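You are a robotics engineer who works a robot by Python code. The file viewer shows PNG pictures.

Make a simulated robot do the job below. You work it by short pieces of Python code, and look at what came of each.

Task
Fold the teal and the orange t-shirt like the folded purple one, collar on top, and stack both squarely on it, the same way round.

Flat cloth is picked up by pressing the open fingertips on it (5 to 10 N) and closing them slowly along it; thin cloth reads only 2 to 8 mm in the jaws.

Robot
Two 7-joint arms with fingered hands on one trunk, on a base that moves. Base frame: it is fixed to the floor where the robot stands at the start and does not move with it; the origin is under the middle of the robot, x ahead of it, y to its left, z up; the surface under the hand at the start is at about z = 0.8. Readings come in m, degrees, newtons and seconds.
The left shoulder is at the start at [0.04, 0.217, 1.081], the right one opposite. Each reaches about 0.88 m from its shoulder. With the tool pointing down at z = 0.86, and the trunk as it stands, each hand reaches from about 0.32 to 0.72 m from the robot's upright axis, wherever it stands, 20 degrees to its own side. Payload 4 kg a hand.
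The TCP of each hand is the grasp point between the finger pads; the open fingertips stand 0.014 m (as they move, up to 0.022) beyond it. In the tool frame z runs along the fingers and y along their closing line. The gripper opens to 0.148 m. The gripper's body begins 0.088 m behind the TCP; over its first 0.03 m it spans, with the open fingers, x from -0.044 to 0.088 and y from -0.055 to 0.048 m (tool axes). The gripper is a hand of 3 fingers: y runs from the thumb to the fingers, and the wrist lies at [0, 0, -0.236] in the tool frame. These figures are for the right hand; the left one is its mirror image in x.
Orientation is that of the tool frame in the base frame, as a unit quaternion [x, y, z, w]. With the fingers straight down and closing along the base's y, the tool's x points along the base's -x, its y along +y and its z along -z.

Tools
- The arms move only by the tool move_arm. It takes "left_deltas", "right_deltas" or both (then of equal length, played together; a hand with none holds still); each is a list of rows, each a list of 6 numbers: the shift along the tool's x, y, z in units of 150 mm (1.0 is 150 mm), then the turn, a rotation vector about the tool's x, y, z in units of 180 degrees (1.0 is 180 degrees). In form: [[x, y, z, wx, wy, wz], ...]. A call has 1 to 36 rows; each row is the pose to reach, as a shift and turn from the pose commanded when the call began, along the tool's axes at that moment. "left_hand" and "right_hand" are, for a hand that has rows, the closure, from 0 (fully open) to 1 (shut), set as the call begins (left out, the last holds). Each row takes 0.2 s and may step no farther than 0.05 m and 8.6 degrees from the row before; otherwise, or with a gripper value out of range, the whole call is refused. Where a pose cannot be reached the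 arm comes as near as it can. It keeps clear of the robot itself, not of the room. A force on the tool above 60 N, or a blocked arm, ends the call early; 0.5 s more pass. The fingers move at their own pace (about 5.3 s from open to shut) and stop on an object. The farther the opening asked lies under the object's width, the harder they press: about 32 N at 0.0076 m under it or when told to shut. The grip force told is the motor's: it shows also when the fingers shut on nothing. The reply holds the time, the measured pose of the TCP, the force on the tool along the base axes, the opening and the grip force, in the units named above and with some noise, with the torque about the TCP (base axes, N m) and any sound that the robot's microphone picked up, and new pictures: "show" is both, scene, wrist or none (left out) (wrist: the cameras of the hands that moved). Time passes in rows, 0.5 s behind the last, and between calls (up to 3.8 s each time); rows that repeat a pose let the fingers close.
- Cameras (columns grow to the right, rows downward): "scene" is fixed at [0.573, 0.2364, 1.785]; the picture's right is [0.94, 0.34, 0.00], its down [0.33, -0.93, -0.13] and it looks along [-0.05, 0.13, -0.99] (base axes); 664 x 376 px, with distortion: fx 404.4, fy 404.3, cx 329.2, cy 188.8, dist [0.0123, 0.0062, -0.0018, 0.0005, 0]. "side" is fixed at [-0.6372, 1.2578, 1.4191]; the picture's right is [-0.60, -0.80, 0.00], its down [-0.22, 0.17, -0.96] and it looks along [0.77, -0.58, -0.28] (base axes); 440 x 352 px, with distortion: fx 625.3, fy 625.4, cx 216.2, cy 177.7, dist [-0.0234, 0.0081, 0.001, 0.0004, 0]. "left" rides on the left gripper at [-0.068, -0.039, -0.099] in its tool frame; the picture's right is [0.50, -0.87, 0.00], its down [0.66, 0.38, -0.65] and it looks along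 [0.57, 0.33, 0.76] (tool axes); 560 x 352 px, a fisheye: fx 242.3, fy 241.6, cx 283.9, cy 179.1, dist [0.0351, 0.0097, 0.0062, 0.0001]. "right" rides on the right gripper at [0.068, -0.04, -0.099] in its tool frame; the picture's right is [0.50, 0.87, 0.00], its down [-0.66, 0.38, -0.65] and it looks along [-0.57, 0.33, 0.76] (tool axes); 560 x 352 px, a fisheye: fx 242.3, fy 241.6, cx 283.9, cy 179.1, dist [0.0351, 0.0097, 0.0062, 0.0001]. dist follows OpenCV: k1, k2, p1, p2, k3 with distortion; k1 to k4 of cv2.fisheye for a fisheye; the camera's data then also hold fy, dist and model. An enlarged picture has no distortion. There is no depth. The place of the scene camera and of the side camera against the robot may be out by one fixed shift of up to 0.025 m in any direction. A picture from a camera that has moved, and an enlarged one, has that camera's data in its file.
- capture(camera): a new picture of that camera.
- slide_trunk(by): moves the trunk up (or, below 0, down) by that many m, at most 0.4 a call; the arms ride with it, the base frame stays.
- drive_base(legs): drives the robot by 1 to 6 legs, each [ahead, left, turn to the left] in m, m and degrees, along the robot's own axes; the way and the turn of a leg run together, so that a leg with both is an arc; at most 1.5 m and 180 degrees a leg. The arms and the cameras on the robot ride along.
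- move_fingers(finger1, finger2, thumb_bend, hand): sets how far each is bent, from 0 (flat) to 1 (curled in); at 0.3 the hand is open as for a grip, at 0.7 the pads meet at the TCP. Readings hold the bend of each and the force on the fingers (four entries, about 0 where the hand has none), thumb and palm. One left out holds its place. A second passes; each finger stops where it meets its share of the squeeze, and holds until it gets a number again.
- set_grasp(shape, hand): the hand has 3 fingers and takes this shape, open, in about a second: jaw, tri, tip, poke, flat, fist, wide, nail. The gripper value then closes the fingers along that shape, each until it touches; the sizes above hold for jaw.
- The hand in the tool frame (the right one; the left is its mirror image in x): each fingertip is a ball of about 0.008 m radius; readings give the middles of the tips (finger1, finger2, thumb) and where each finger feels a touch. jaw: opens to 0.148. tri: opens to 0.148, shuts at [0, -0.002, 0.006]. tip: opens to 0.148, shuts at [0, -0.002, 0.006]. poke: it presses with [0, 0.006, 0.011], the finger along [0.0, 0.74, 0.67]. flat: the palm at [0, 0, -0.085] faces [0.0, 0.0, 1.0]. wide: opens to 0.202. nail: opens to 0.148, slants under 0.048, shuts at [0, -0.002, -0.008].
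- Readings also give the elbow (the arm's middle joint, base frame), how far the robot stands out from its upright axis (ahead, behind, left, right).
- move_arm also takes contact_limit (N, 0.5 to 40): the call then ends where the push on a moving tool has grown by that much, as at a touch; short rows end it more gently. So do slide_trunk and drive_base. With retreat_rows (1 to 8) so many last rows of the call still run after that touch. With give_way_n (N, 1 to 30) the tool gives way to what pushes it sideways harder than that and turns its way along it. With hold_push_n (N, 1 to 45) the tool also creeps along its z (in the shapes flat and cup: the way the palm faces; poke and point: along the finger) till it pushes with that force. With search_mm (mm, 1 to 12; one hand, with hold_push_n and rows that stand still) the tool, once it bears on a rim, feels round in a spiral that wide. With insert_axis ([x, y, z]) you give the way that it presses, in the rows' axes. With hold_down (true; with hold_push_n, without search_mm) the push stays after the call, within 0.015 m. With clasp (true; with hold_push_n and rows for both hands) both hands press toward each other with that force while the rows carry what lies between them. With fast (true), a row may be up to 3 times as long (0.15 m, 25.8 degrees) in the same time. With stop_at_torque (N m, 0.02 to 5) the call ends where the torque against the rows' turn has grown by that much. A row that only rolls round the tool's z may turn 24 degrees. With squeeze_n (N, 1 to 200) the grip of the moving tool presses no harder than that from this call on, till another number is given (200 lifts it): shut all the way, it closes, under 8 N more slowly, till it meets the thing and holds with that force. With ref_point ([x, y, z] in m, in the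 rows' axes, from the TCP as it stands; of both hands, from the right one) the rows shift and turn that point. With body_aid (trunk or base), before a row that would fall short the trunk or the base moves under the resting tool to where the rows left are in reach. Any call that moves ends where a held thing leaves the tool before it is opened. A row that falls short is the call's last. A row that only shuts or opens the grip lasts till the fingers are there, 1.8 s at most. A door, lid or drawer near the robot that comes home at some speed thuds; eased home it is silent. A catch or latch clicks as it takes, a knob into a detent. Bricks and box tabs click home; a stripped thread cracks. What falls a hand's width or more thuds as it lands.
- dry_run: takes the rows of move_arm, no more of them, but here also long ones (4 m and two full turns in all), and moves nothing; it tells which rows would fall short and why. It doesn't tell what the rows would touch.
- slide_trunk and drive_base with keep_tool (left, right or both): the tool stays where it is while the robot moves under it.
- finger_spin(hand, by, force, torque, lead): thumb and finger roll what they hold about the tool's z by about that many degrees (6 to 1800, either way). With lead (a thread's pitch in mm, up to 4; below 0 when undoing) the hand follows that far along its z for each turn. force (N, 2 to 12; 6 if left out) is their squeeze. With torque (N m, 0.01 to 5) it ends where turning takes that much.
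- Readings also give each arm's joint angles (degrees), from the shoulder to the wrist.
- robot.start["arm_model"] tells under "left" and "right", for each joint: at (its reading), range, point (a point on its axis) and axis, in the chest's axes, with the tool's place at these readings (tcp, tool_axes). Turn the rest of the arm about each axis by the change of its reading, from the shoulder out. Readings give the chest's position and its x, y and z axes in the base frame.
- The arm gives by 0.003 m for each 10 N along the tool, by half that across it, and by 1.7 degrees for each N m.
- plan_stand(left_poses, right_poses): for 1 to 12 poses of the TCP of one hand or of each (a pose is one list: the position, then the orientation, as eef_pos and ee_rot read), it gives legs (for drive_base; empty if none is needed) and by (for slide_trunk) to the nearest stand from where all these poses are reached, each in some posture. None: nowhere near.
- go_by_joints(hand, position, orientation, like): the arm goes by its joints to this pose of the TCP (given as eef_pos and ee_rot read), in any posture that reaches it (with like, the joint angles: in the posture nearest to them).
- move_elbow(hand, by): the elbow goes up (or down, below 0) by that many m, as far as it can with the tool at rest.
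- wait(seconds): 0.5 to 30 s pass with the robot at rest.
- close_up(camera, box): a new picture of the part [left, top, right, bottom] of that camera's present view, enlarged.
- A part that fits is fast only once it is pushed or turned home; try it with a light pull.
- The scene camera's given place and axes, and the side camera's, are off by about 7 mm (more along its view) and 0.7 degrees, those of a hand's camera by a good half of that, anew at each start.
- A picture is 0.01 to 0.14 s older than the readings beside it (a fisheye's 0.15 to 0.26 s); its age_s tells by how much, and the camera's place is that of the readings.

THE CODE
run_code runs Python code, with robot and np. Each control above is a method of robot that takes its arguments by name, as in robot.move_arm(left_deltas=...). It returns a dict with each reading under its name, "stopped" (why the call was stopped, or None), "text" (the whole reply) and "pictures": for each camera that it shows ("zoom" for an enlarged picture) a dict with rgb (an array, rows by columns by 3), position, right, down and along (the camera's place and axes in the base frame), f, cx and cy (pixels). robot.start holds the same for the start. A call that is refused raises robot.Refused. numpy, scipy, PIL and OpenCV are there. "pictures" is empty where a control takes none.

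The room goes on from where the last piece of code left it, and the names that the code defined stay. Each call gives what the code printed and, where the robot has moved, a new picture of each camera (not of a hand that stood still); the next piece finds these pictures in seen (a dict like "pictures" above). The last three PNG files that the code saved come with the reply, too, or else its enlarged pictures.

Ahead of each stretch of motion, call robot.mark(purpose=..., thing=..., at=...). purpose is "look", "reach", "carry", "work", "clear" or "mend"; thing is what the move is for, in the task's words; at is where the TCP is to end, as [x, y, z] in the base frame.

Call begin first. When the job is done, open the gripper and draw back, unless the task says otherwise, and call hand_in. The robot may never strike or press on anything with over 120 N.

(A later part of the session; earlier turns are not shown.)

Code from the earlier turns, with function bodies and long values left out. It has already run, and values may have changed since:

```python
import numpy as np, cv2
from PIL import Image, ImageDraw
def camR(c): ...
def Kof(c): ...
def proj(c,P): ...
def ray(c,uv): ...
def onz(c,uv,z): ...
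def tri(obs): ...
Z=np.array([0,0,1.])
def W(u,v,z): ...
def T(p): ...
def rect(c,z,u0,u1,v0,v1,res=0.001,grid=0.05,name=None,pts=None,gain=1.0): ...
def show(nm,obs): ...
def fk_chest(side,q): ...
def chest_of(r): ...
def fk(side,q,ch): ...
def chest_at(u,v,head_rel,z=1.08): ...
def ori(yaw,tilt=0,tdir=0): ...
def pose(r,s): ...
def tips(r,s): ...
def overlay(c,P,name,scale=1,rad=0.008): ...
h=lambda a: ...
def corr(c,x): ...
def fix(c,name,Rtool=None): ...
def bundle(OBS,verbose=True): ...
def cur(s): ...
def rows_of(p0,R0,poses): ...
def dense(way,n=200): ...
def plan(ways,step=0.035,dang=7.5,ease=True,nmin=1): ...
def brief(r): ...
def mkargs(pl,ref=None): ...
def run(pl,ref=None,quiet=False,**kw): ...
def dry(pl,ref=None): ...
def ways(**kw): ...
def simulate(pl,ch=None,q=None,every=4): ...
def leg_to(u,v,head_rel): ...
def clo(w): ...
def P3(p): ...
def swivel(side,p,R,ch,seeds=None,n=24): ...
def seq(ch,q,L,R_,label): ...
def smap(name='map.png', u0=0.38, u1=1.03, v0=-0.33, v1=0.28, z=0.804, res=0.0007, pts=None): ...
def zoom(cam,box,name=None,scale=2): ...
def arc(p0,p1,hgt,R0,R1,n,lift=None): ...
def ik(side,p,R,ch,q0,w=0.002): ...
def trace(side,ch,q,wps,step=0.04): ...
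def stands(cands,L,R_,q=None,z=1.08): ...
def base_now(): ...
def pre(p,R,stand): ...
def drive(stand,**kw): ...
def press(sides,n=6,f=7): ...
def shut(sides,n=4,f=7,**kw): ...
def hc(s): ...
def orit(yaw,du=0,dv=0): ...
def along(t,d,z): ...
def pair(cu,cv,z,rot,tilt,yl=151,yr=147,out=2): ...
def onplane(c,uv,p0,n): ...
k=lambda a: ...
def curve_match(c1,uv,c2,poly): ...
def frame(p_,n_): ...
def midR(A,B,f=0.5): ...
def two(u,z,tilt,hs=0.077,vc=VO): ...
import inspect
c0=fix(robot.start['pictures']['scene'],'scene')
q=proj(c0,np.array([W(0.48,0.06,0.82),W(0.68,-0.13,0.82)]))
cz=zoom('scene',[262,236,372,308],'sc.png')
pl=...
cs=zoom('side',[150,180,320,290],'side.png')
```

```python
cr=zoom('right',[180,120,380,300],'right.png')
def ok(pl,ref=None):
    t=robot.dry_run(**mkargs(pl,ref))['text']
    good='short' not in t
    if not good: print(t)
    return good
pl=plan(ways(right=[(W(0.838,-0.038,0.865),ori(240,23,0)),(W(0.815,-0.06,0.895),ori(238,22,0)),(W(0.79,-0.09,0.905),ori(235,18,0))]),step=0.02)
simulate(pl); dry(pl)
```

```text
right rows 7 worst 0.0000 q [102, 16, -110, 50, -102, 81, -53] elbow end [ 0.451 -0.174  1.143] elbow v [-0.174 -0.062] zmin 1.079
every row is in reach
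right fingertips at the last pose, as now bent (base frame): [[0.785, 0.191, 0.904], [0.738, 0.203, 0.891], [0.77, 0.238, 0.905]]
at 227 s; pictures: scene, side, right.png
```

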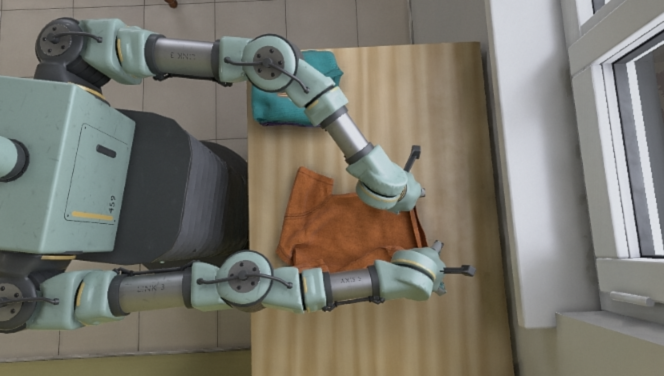

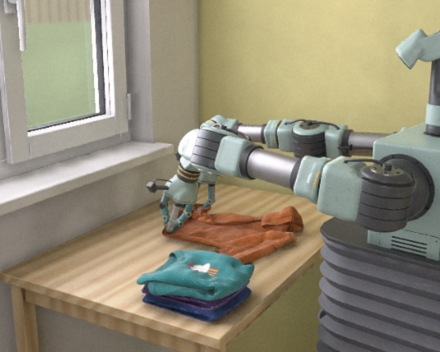

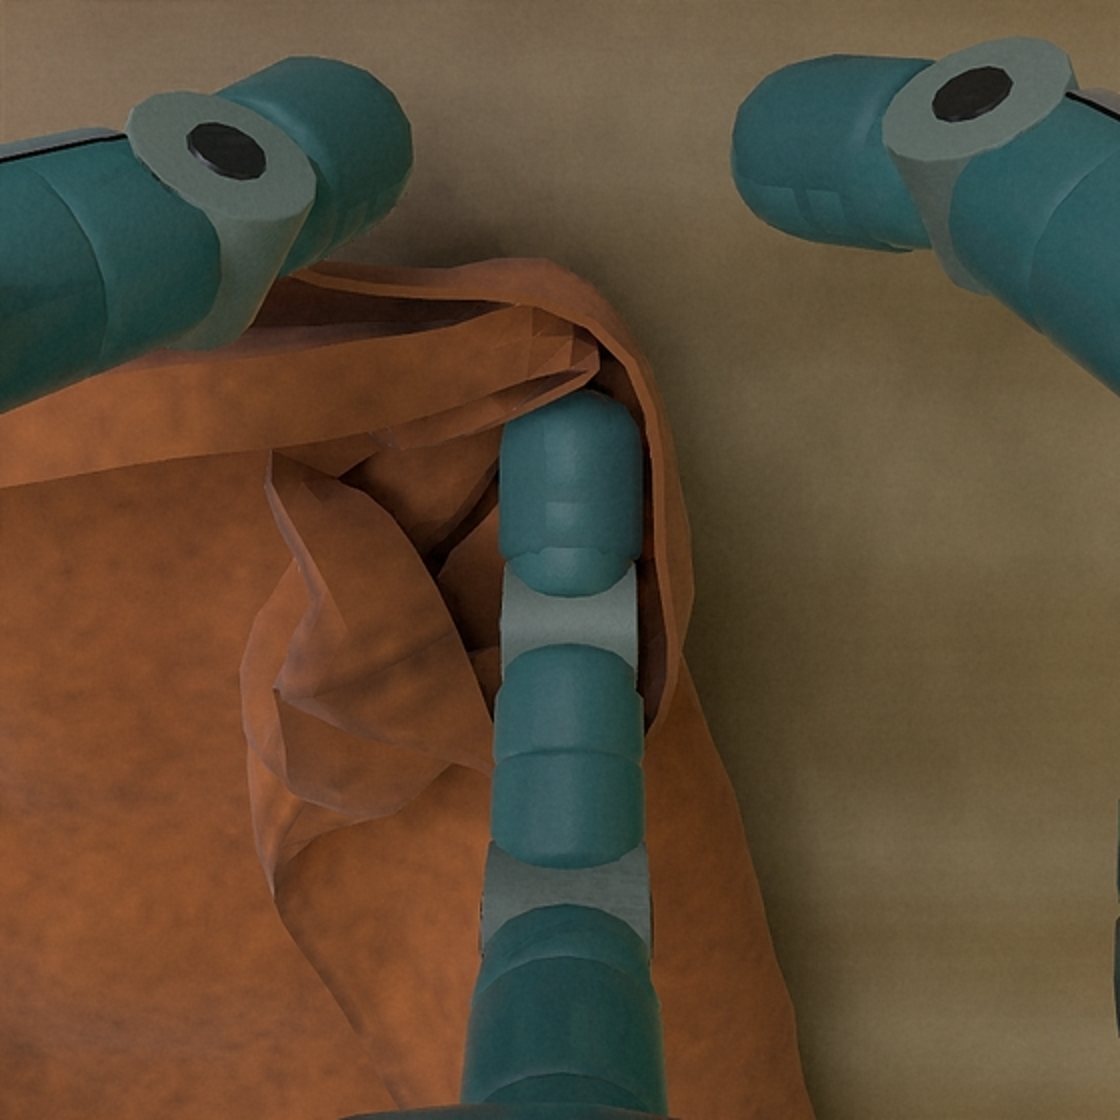

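```python
pl=plan(ways(right=[(W(0.836,-0.037,0.865),ori(240,23,0)),(W(0.815,-0.06,0.897),ori(238,22,0)),(W(0.79,-0.105,0.905),ori(235,18,0))]),step=0.022)
if ok(pl):
    robot.mark(purpose='clear',thing='orange t-shirt',at=P3(pl['right'][-1][0]))
    r=run(pl)
    zz,raw=smap('map.png',0.45,0.95,-0.22,0.26,res=0.0005)
    cs=zoom('side',[170,195,260,267],'side.png')
    Image.fromarray(robot.capture(camera='right')['pictures']['right']['rgb']).resize((1120,704),Image.BICUBIC).save('right.png')
```

```text
l uvz [0.8069 0.1291 0.8353] yaw -179.8 z [ 0.38  0.01 -0.93] F [0.  1.1 0.8] w 0.0 g 31.4 elb [0.531 0.334 1.112] q [97, 5, -112, 55, -114, 77, 40]
r uvz [ 0.7859 -0.1057  0.9057] yaw -123.5 z [ 0.31 -0.   -0.95] F [-2.   0.9 -0.3] w 0.04 g 0.1 elb [ 0.441 -0.19   1.149] q [103, 19, -110, 54, -102, 81, -52]
t 229.3 base [0.096 0.17 ] head -8.1 chest z 1.0792
   right joints allow a turn about the tool's z of [230.0, -110.0]
at 230 s; pictures: scene, right, side, map.png, side.png, right.png
```

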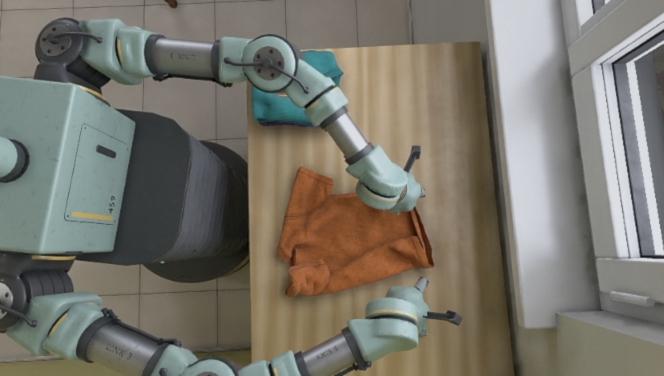

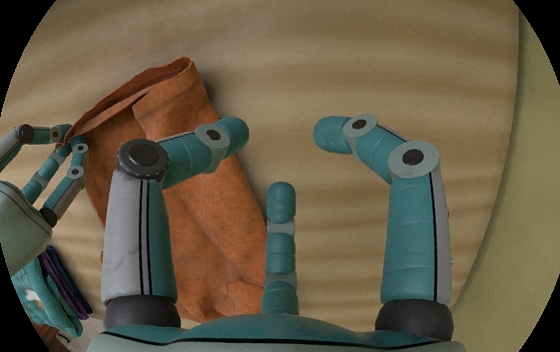

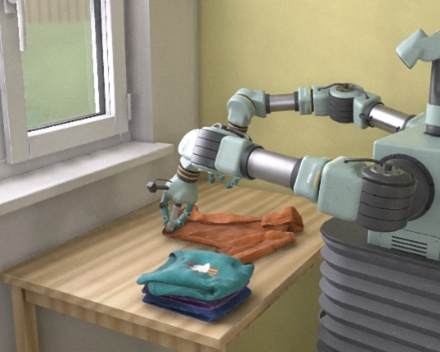

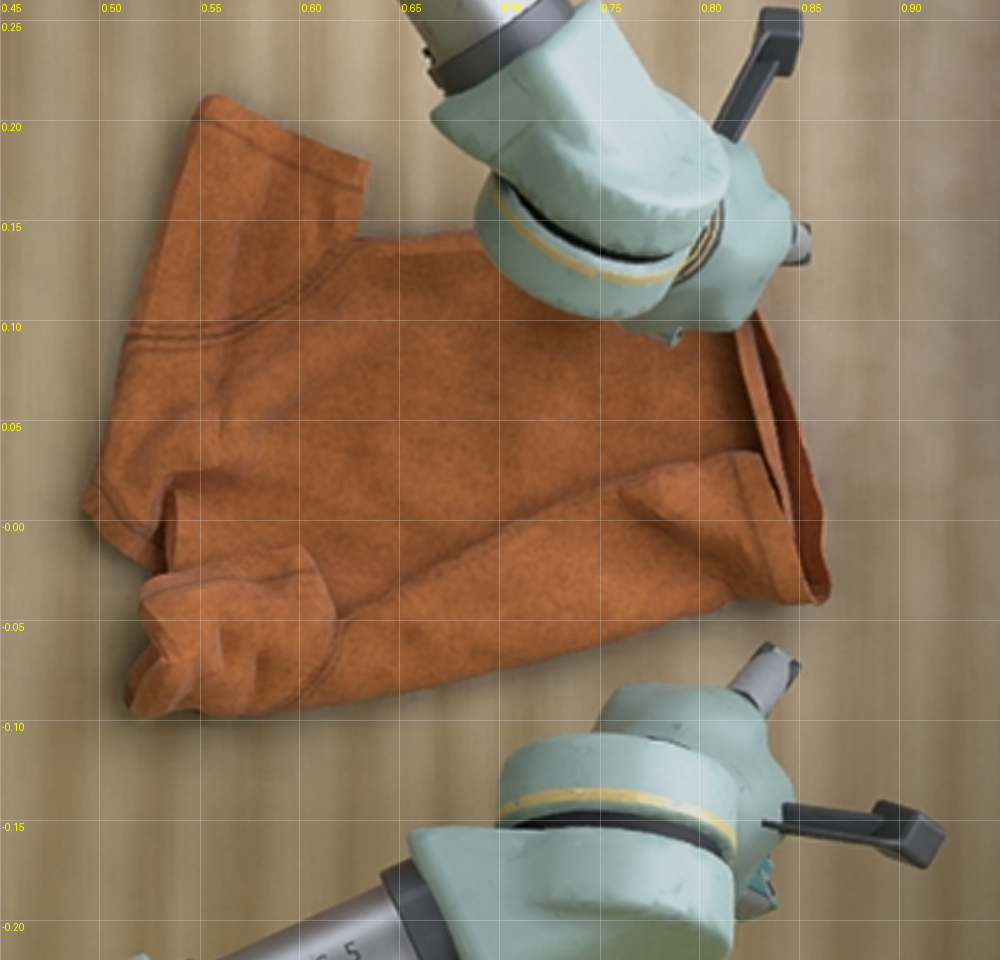

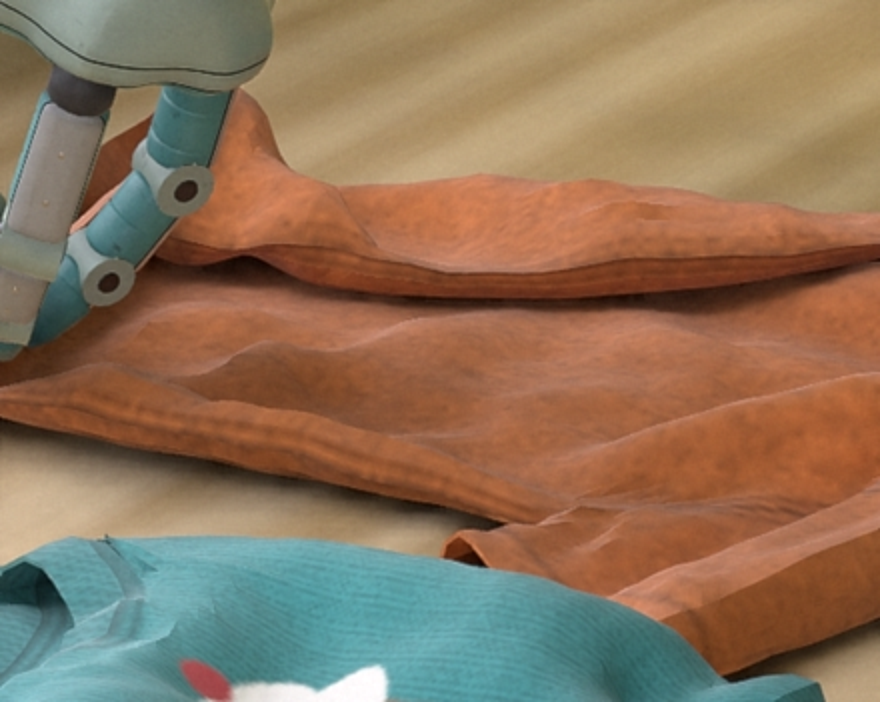

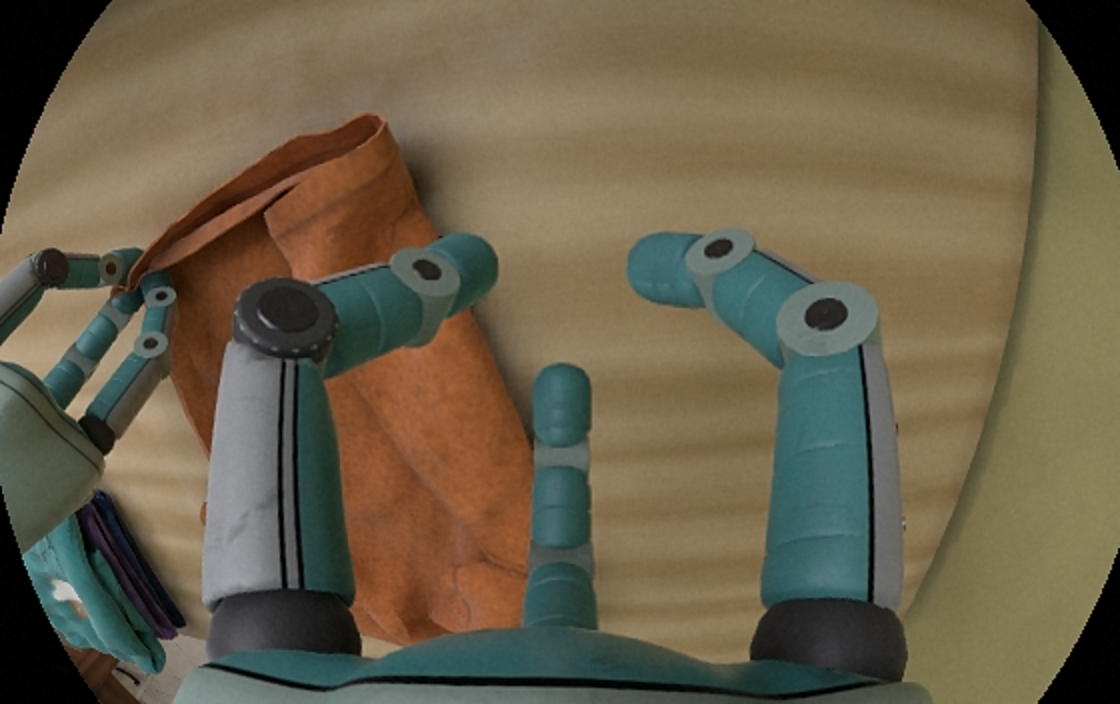

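```python
import time,os,glob
c0=fix(robot.start['pictures']['scene'],'scene')
_=rect(c0,0.804,0.38,1.03,-0.28,0.53,res=0.0008,name='start.png')
print(sorted([(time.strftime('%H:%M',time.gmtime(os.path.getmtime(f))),f) for f in glob.glob('/workdir/*')+glob.glob('*.png')])[:80])
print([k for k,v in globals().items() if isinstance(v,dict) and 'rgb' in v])
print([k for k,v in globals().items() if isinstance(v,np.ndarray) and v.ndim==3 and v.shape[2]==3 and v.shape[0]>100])
```

```text
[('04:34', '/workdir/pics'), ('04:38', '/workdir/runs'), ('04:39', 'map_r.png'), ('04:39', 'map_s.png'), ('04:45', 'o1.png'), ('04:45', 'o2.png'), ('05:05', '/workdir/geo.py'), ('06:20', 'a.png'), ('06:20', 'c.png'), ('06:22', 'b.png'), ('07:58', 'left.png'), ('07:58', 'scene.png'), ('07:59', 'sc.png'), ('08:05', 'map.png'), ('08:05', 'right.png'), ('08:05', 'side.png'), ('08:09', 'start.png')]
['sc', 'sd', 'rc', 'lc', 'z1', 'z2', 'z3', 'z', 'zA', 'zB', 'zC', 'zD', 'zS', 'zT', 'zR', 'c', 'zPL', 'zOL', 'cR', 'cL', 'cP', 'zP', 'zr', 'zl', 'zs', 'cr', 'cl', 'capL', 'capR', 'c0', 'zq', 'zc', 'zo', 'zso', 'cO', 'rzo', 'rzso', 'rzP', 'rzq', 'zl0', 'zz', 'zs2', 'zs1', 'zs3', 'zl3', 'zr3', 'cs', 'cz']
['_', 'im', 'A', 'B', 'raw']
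at 230 s; pictures: start.png
```

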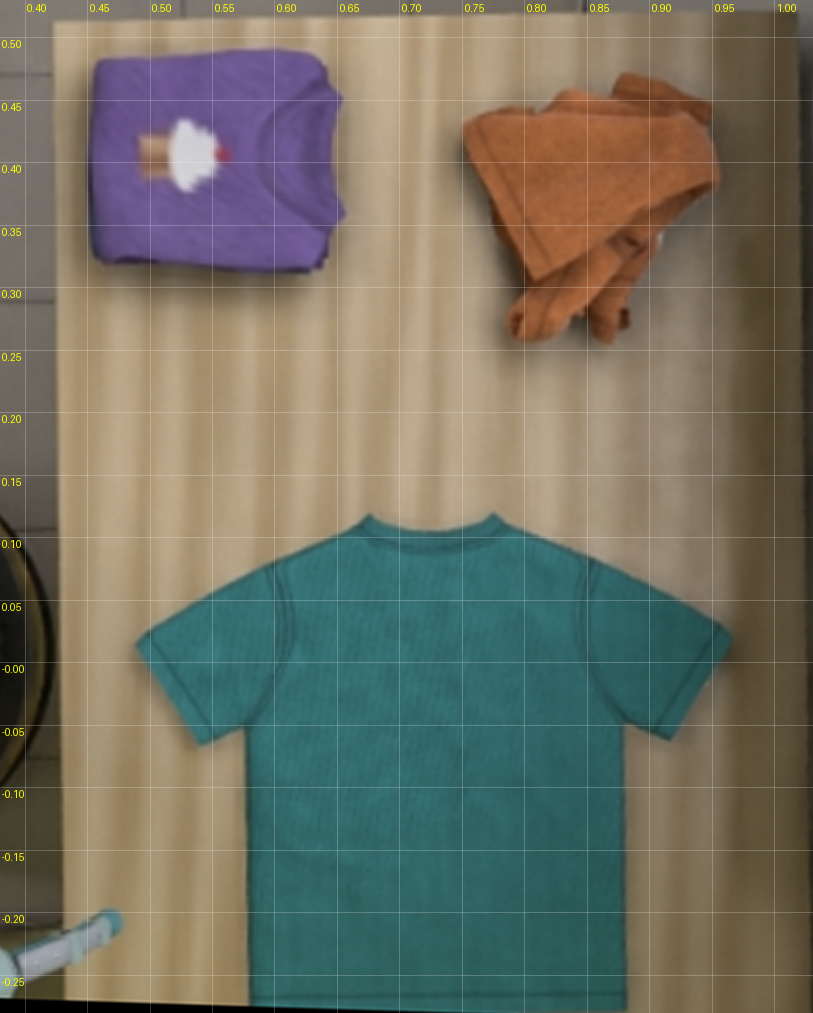

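```python
pl=plan(ways(left=[(W(0.822,0.131,0.835),ori(180,24,0)),(W(0.850,0.135,0.838),ori(180,27,0)),(W(0.858,0.140,0.862),ori(180,28,0)),(W(0.83,0.16,0.90),ori(180,24,0)),(W(0.76,0.19,0.91),ori(180,14,0))]),step=0.022)
pl['left']=[cur('left')]*2+pl['left']
simulate(pl)
if ok(pl):
    robot.mark(purpose='clear',thing='orange t-shirt',at=P3(pl['left'][-1][0]))
    r=run(pl,left_hand=clo(0.035))
    zz,raw=smap('map.png',0.45,0.95,-0.22,0.26,res=0.0005)
    cs=zoom('side',[150,180,320,290],'side.png')
```

```text
left rows 13 worst 0.0000 q [106, 16, -111, 69, -107, 88, 33] elbow end [0.525 0.403 1.17 ] elbow v [0.311 0.403] zmin 1.094
l uvz [0.76   0.1906 0.9102] yaw 179.7 z [ 0.24 -0.   -0.97] F [0.3 0.2 0.8] w 0.0357 g 0.0 elb [0.522 0.408 1.173] q [107, 17, -110, 70, -108, 88, 34]
r uvz [ 0.786  -0.1053  0.9054] yaw -123.6 z [ 0.31 -0.   -0.95] F [-1.9  0.7 -0.3] w 0.04 g 0.0 elb [ 0.441 -0.189  1.149] q [103, 19, -110, 53, -102, 81, -53]
t 233.8 base [0.096 0.17 ] head -8.1 chest z 1.0792
   left joints allow a turn about the tool's z of [200.0, -160.0]
at 234 s; pictures: scene, left, side, map.png, side.png
```

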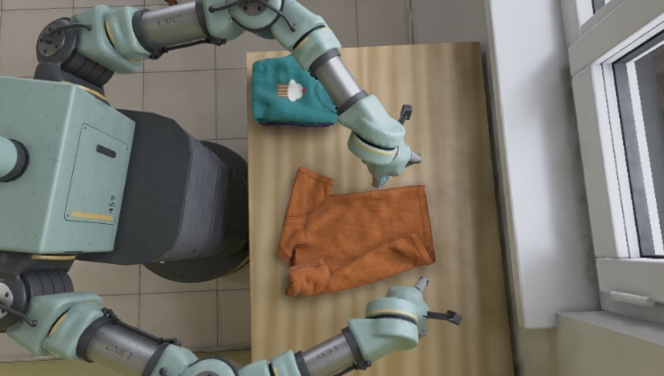

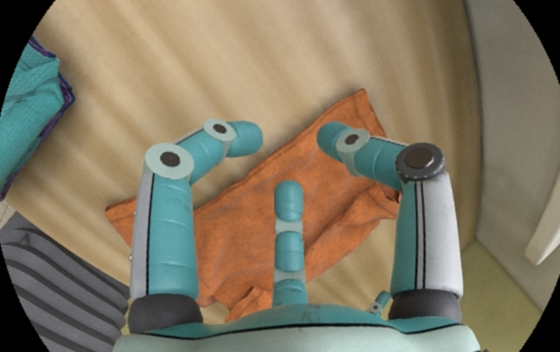

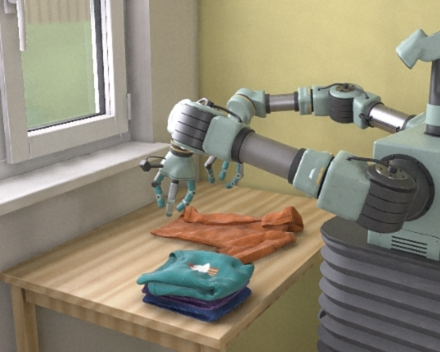

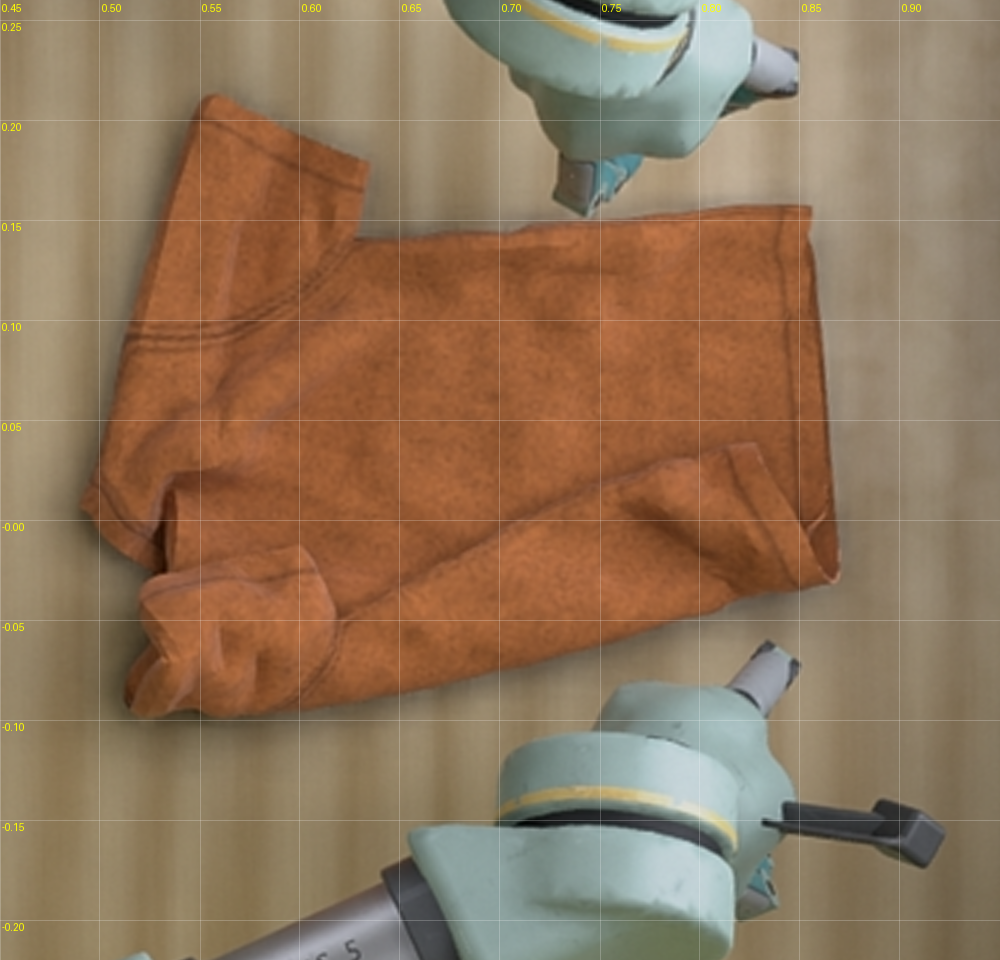

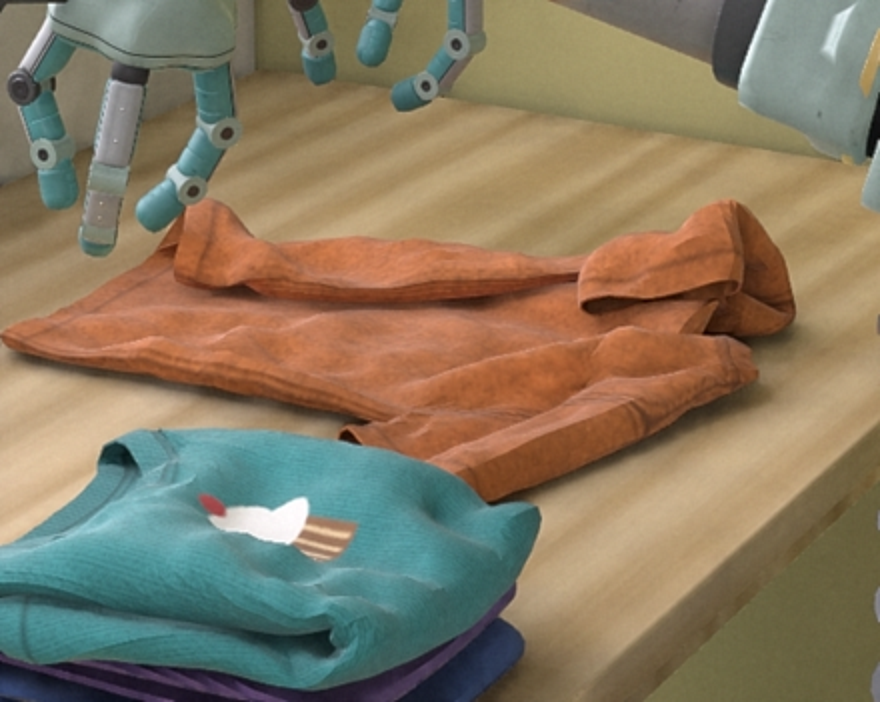

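```python
pl=plan(ways(left=[(W(0.62,0.15,0.90),ori(180,6,0)),(W(0.52,0.05,0.875),ori(180,0,0)),(W(0.508,0.030,0.828),ori(180,0,0))],
             right=[(W(0.73,-0.07,0.90),ori(180,8,0)),(W(0.675,-0.022,0.875),ori(120,0,0)),(W(0.668,-0.015,0.828),ori(112,0,0))]),step=0.035)
simulate(pl); print(ok(pl))
```

```text
left rows 19 worst 0.0000 q [99, 0, -104, 95, -108, 90, 74] elbow end [0.526 0.301 1.131] elbow v [0.301 0.425] zmin 1.131
right rows 19 worst 0.0000 q [97, 18, -107, 72, -107, 94, 84] elbow end [ 0.451 -0.184  1.114] elbow v [-0.186 -0.182] zmin 1.114
True
at 234 s; pictures: scene, side
```

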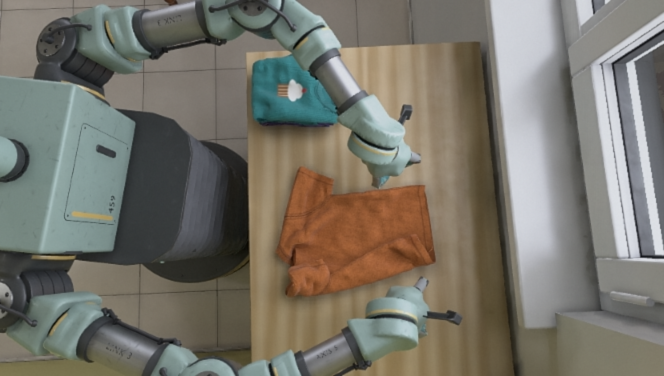

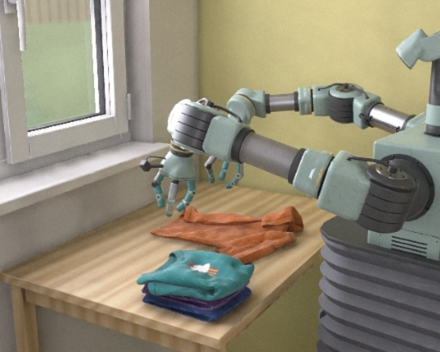

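```python
pl=plan(ways(left=[(W(0.62,0.15,0.90),ori(180,6,0)),(W(0.52,0.05,0.875),ori(180,0,0)),(W(0.508,0.030,0.825),ori(180,0,0))],
             right=[(W(0.73,-0.07,0.90),ori(180,8,0)),(W(0.675,-0.022,0.875),ori(120,0,0)),(W(0.668,-0.015,0.826),ori(112,0,0))]),step=0.035)
if ok(pl):
    robot.mark(purpose='reach',thing='orange t-shirt',at=P3(pl['left'][-1][0]))
    r=run(pl,left_hand=clo(0.018))
    pL,RL=cur('left'); d=W(-0.029,0.027,0)
    robot.mark(purpose='work',thing='orange t-shirt (smooth the collar flat)',at=P3(pL+d-0.008*Z))
    fr=[0]*5+[0.1,0.3,0.5,0.7,0.9,1.0]
    pl2={'left':[(pL+d*f,RL) for f in fr],'right':[cur('right')]*len(fr)}
    r=run(pl2,hold_push_n=4)
    zz,raw=smap('map.png',0.42,0.92,-0.22,0.26,res=0.0005)
    cs=zoom('side',[150,180,320,290],'side.png')
```

```text
l uvz [0.5073 0.0282 0.826 ] yaw -180.0 z [-0.  0. -1.] F [ 0.2 -0.1  0.3] w 0.0192 g 0.0 elb [0.522 0.299 1.135] q [100, 0, -105, 95, -107, 89, 75]
r uvz [ 0.6674 -0.0151  0.8267] yaw 112.0 z [ 0.  0. -1.] F [-0.1  0.5  0.8] w 0.04 g 0.1 elb [ 0.447 -0.186  1.116] q [97, 18, -107, 73, -107, 94, 85]
t 238.1 base [0.096 0.17 ] head -8.1 chest z 1.0785
   left joints allow a turn about the tool's z of [240.0, -130.0]
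   right joints allow a turn about the tool's z of [90.0, -250.0]
l uvz [0.4793 0.0542 0.8169] yaw -180.0 z [ 0.01 -0.   -1.  ] F [ 2.  -1.7  5.1] w 0.017 g 0.0 elb [0.527 0.32  1.131] q [99, 3, -105, 105, -111, 87, 82]
r uvz [ 0.6674 -0.015   0.8183] yaw 112.2 z [ 0. -0. -1.] F [-0.5  0.9  2.6] w 0.04 g 0.1 elb [ 0.449 -0.184  1.111] q [96, 18, -107, 73, -108, 93, 85]
t 240.7 base [0.096 0.17 ] head -8.1 chest z 1.0786
   left joints allow a turn about the tool's z of [250.0, -120.0]
   right joints allow a turn about the tool's z of [90.0, -250.0]
at 241 s; pictures: scene, right, left, side, map.png, side.png
```

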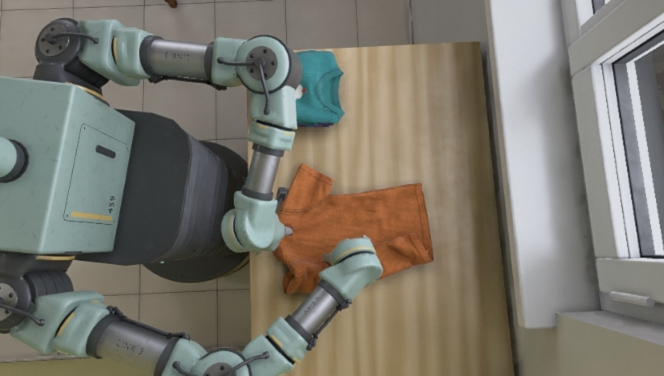

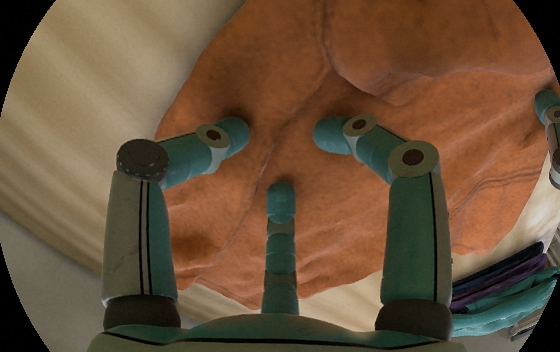

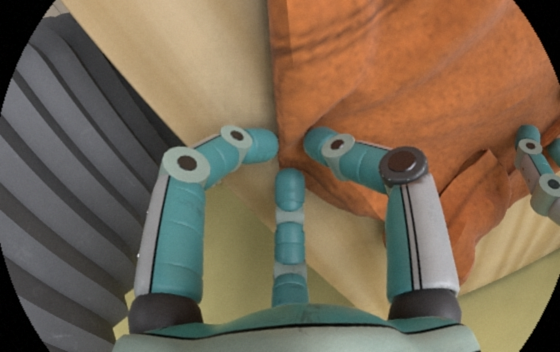

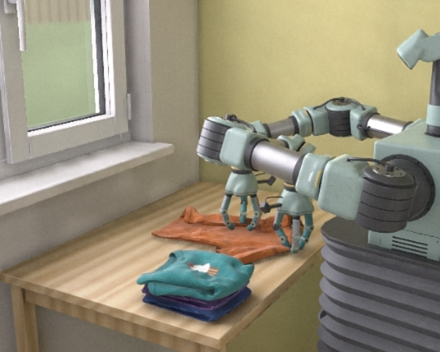

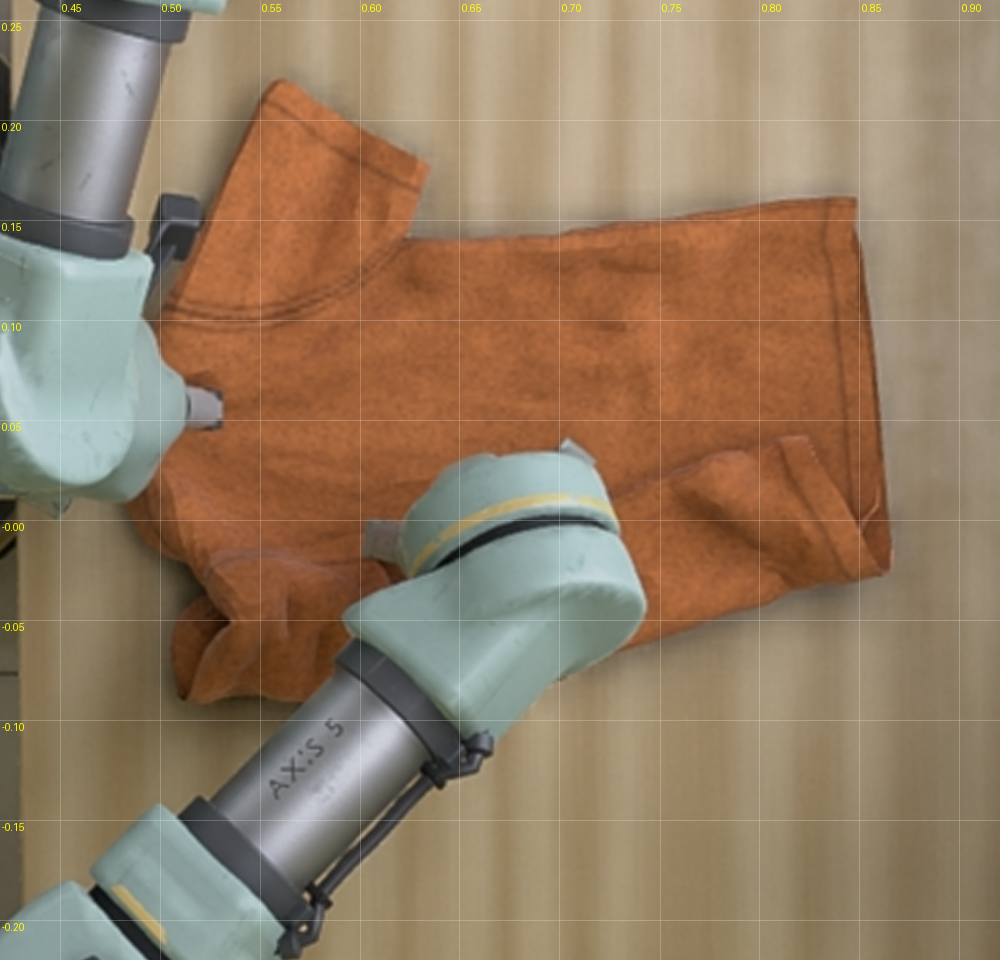

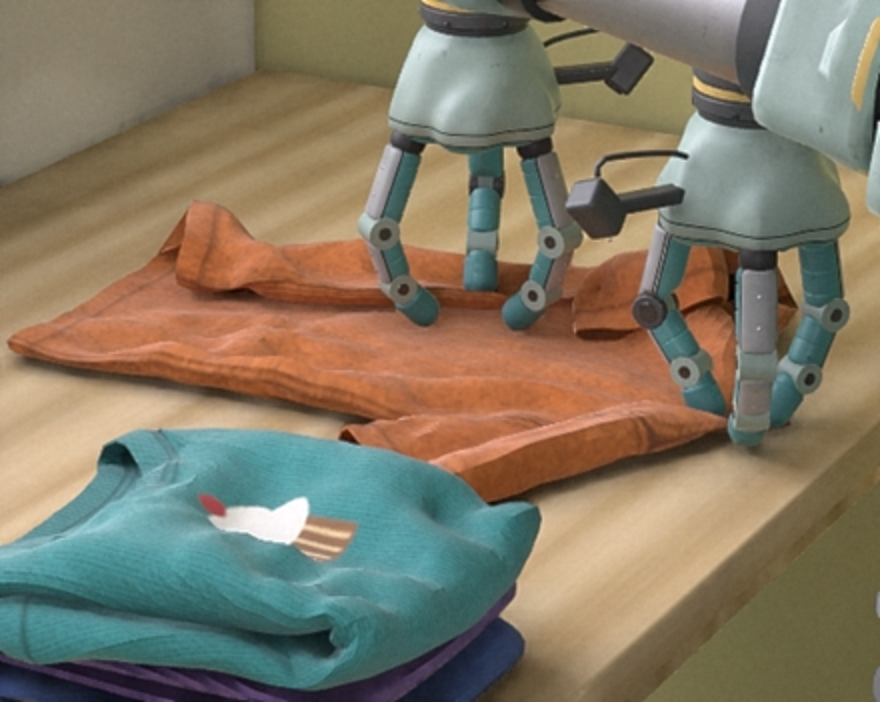

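```python
Lw=[(W(0.56,0.14,0.90),ori(170,0,0)),(W(0.76,0.10,0.89),ori(120,20,-70)),(W(0.795,0.03,0.825),ori(110,25,-70)),(W(0.82,-0.01,0.87),ori(100,20,-60)),(W(0.836,-0.035,0.83),ori(95,22,-70)),
    (W(0.83,0.08,0.88),ori(95,5,0)),(W(0.825,0.143,0.82),ori(95,0,0)),(W(0.83,0.10,0.87),ori(95,15,95)),(W(0.83,0.052,0.835),ori(95,28,80)),(W(0.835,0.0,0.84),ori(95,22,60))]
Rw=[(W(0.62,-0.03,0.90),ori(105,10,-90)),(W(0.56,-0.03,0.835),ori(95,25,-85)),(W(0.585,0.0,0.87),ori(80,10,-90)),(W(0.60,0.02,0.835),ori(68,10,-110)),
    (W(0.59,0.12,0.90),ori(62,0,0)),(W(0.59,0.185,0.82),ori(62,0,0)),(W(0.595,0.08,0.92),ori(90,15,95)),(W(0.605,-0.03,0.84),ori(125,30,110)),(W(0.61,-0.085,0.845),ori(125,30,110))]
res=stands([(0.185,0.13,-20),(0.185,0.17,-25),(0.185,0.10,-15),(0.185,0.14,-30),(0.185,0.16,-15)],Lw,Rw)
```

```text
(0.185, 0.13, -20) | l elb v 0.13..0.44 zmin 1.09 q2 -7..42 q4 26..132 q6 60..114 q7 -71..85 err 0.000 | r elb v -0.34..-0.09 zmin 1.05 q2 -15..28 q4 78..106 q6 92..108 q7 59..165 err 0.000
(0.185, 0.17, -25) | l elb v 0.12..0.44 zmin 1.07 q2 -9..43 q4 15..131 q6 60..118 q7 -77..85 err 0.000 | r elb v -0.30..-0.08 zmin 1.05 q2 -14..23 q4 75..105 q6 94..107 q7 48..160 err 0.000
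(0.185, 0.1, -15) | l elb v 0.12..0.44 zmin 1.09 q2 -10..41 q4 25..131 q6 61..113 q7 -74..84 err 0.000 | r elb v -0.37..-0.09 zmin 1.04 q2 -14..32 q4 79..108 q6 89..109 q7 68..169 err 0.000
(0.185, 0.14, -30) | l elb v 0.15..0.44 zmin 1.11 q2 8..54 q4 50..139 q6 59..110 q7 -56..88 err 0.000 | r elb v -0.31..-0.08 zmin 1.03 q2 -22..15 q4 71..99 q6 94..108 q7 48..155 err 0.002
(0.185, 0.16, -15) | l elb v 0.12..0.44 zmin 1.07 q2 -20..31 q4 12..125 q6 63..117 q7 -86..83 err 0.013 | r elb v -0.33..-0.09 zmin 1.05 q2 -5..37 q4 81..113 q6 92..108 q7 58..168 err 0.000
at 241 s; pictures: none, as the robot has not moved
```

```python
S1=(0.18,0.145,-27)
pl=plan(ways(left=[(W(0.482,0.06,0.855),ori(180,0,0)),(W(0.55,0.16,0.90),ori(165,3,-60)),(W(0.67,0.17,0.905),ori(138,12,-50)),(W(0.765,0.085,0.895),ori(112,22,-55))],
             right=[(W(0.667,-0.015,0.86),ori(112,0,0)),(W(0.65,-0.03,0.90),ori(108,0,0)),(W(0.60,-0.03,0.912),ori(102,4,-85)),(W(0.565,-0.005,0.905),ori(97,12,-85))]),step=0.035)
simulate(pl)
if ok(pl):
    robot.mark(purpose='reach',thing='orange t-shirt (right side flap)',at=P3(pl['left'][-1][0]))
    r=run(pl,left_hand=clo(0.044),right_hand=clo(0.044))
    r=drive(S1,keep_tool='both')
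    cs=zoom('side',[150,180,320,290],'side.png')
    for s in ('left','right'):
        c=robot.capture(camera=s)['pictures'][s]; seen[s]=c
        Image.fromarray(c['rgb']).resize((1120,704),Image.BICUBIC).save(s+'.png')
```

```text
left rows 14 worst 0.0000 q [99, 11, -103, 60, -97, 74, -33] elbow end [0.533 0.369 1.132] elbow v [0.321 0.465] zmin 1.132
right rows 14 worst 0.0000 q [110, 20, -108, 100, -112, 106, 117] elbow end [ 0.429 -0.196  1.189] elbow v [-0.224 -0.184] zmin 1.118
l uvz [0.7654 0.0867 0.89  ] yaw 111.0 z [ 0.21 -0.3  -0.93] F [-0.5  0.2  1.1] w 0.0439 g 0.1 elb [0.531 0.373 1.132] q [99, 12, -103, 61, -98, 74, -33]
r uvz [ 0.5662 -0.0053  0.9039] yaw 96.7 z [ 0.01 -0.2  -0.98] F [0.8 0.6 0.3] w 0.0447 g 0.0 elb [ 0.425 -0.197  1.191] q [110, 21, -107, 101, -112, 106, 118]
t 245.0 base [0.096 0.17 ] head -8.1 chest z 1.0785
   left joints allow a turn about the tool's z of [130.0, -210.0]
   right joints allow a turn about the tool's z of [80.0, -290.0]
l uvz [0.7657 0.0868 0.8908] yaw 111.3 z [ 0.21 -0.31 -0.93] F [-0.2  0.2  0.8] w 0.0439 g 0.1 elb [0.66  0.431 1.153] q [108, 48, -110, 110, -113, 73, 1]
r uvz [ 0.5667 -0.0059  0.9044] yaw 96.7 z [ 0.01 -0.21 -0.98] F [0.4 0.1 0.3] w 0.0447 g 0.3 elb [ 0.442 -0.203  1.195] q [109, 1, -101, 103, -111, 106, 121]
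t 248.5 base [0.185 0.146] head -27.0 chest z 1.0792
at 248 s; pictures: scene, right, left, side, side.png, left.png, right.png
```

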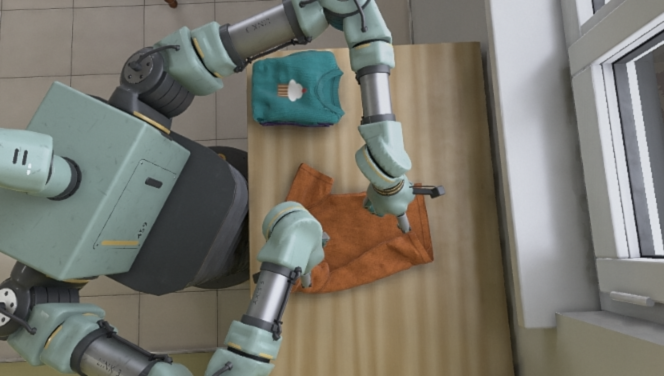

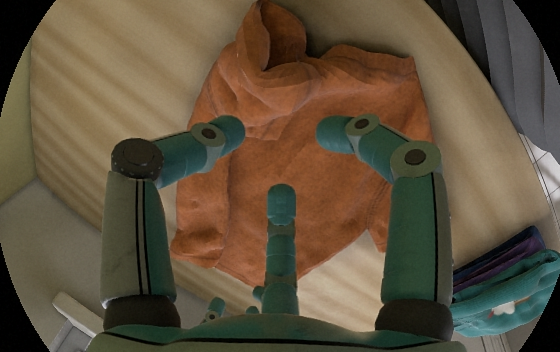

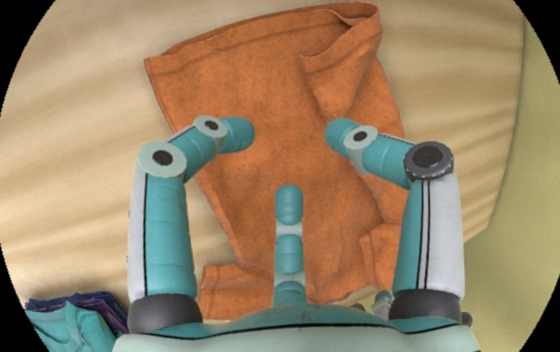

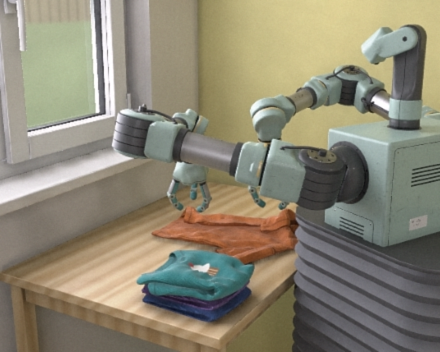

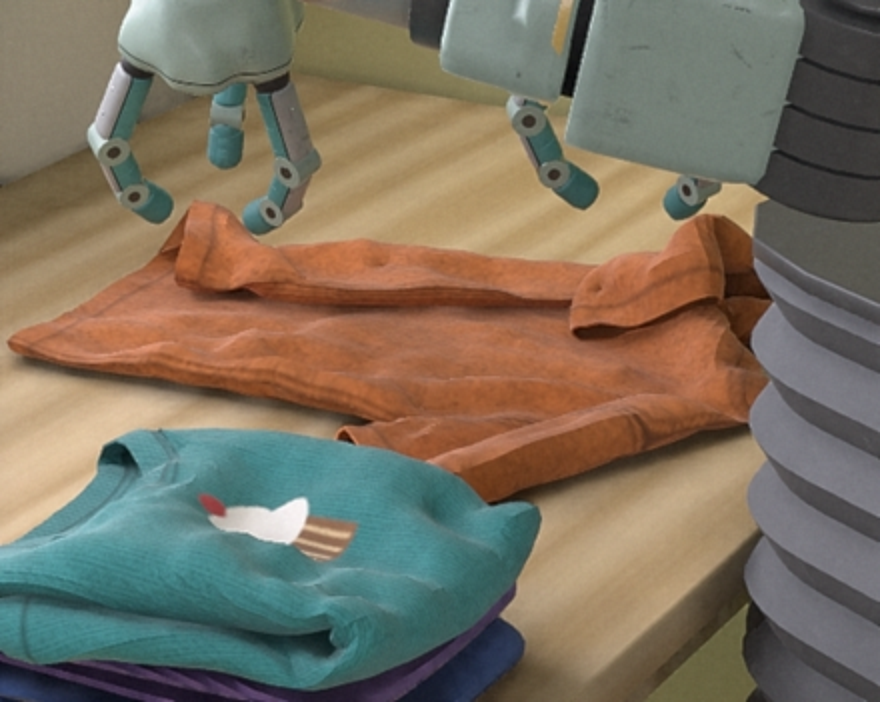

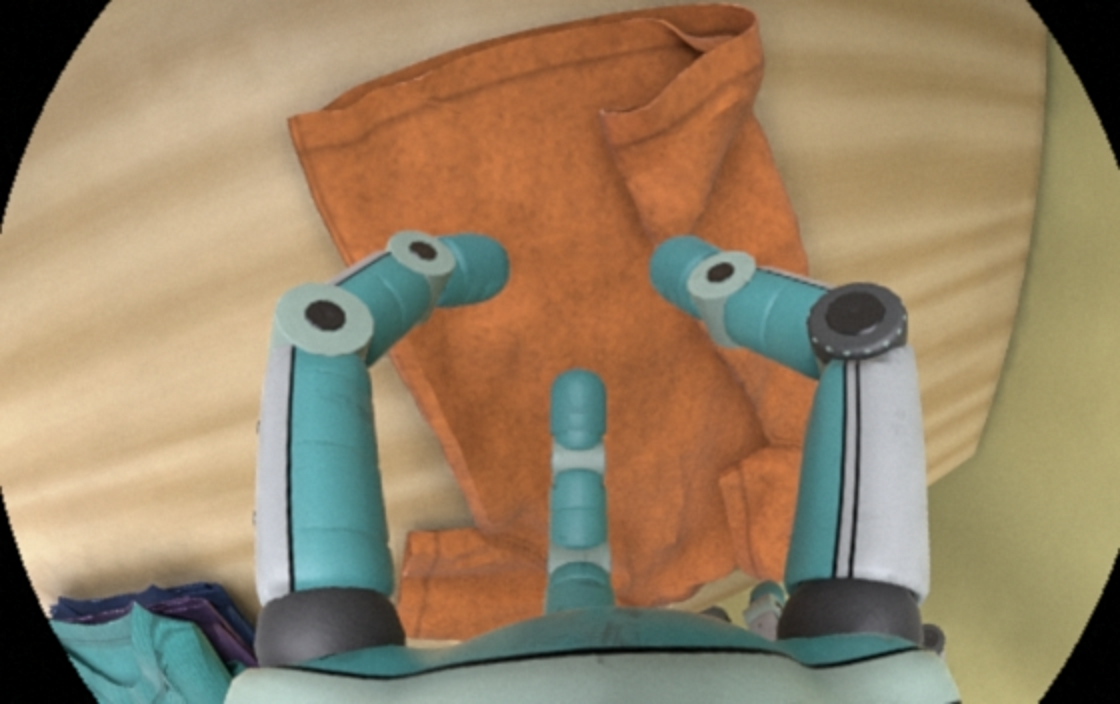

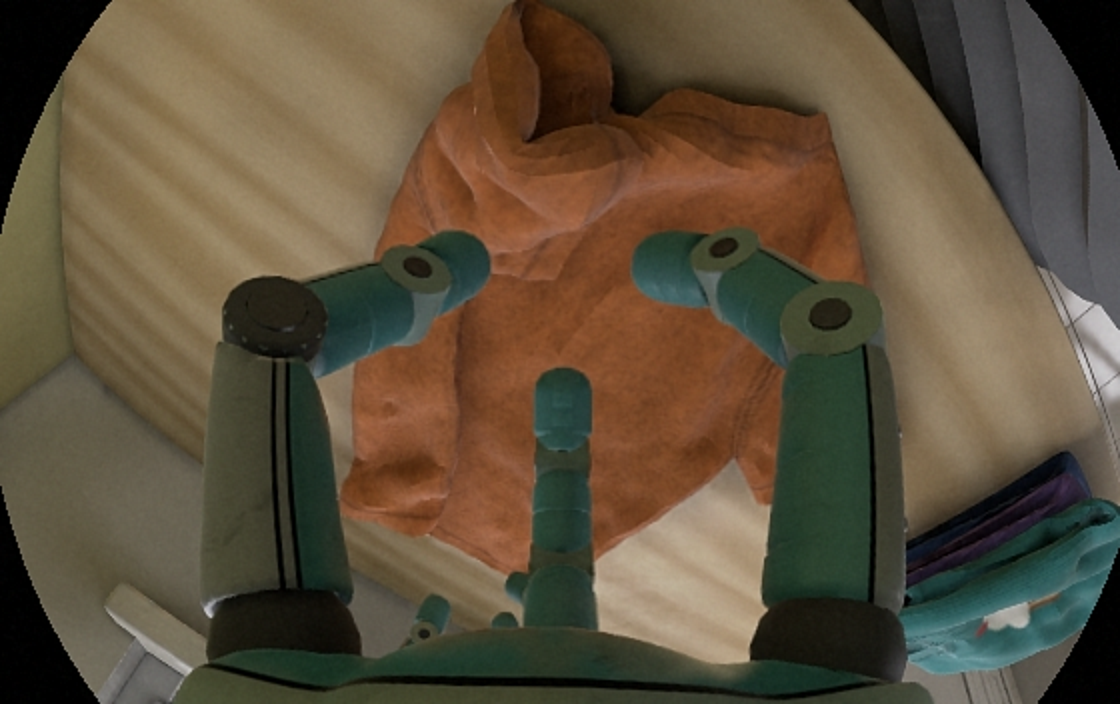

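```python
cL=hc('left'); cR=hc('right')
show('hem corner',[(cs,h((179,280))),(cL,h((601,112)))])
show('hem peak',[(cs,h((205,203))),(cL,h((752,15)))])
show('cuffB',[(cs,h((572,330))),(cL,h((721,478))),(cR,h((556,279)))])
show('armpit',[(cs,h((572,303))),(cL,h((768,447)))])
show('left hem',[(cs,h((8,345))),(cL,h((289,118)))])
for nm,px in [('collarL',(826,115)),('collar mid',(690,90)),('collar R?',(640,115)),('fold top',(525,0))]:
    print(nm,np.round(T(onz(cR,h(px),0.812)),3))
cs2=zoom('side',[245,205,305,253],'side.png')
zr=zoom('right',[215,0,345,160],'right.png',scale=1)
print(zr['rgb'].shape)
```

```text
hem corner [0.821 0.043 0.811] [0.745 0.347 0.811] [0.001 0.001]
hem peak [ 0.853 -0.027  0.828] [0.801 0.295 0.828] [0.0045 0.0045]
cuffB [ 0.603 -0.006  0.81 ] [0.562 0.221 0.81 ] [0.0009 0.0011 0.0008]
armpit [ 0.619 -0.038  0.813] [0.588 0.197 0.813] [0.0021 0.0021]
left hem [0.846 0.162 0.808] [0.724 0.467 0.808] [0.0005 0.0005]
collarL [0.47  0.029 0.812]
collar mid [ 0.501 -0.016  0.812]
collar R? [ 0.521 -0.024  0.812]
fold top [ 0.512 -0.088  0.812]
(560, 560, 3)
at 248 s; pictures: side.png, right.png
```

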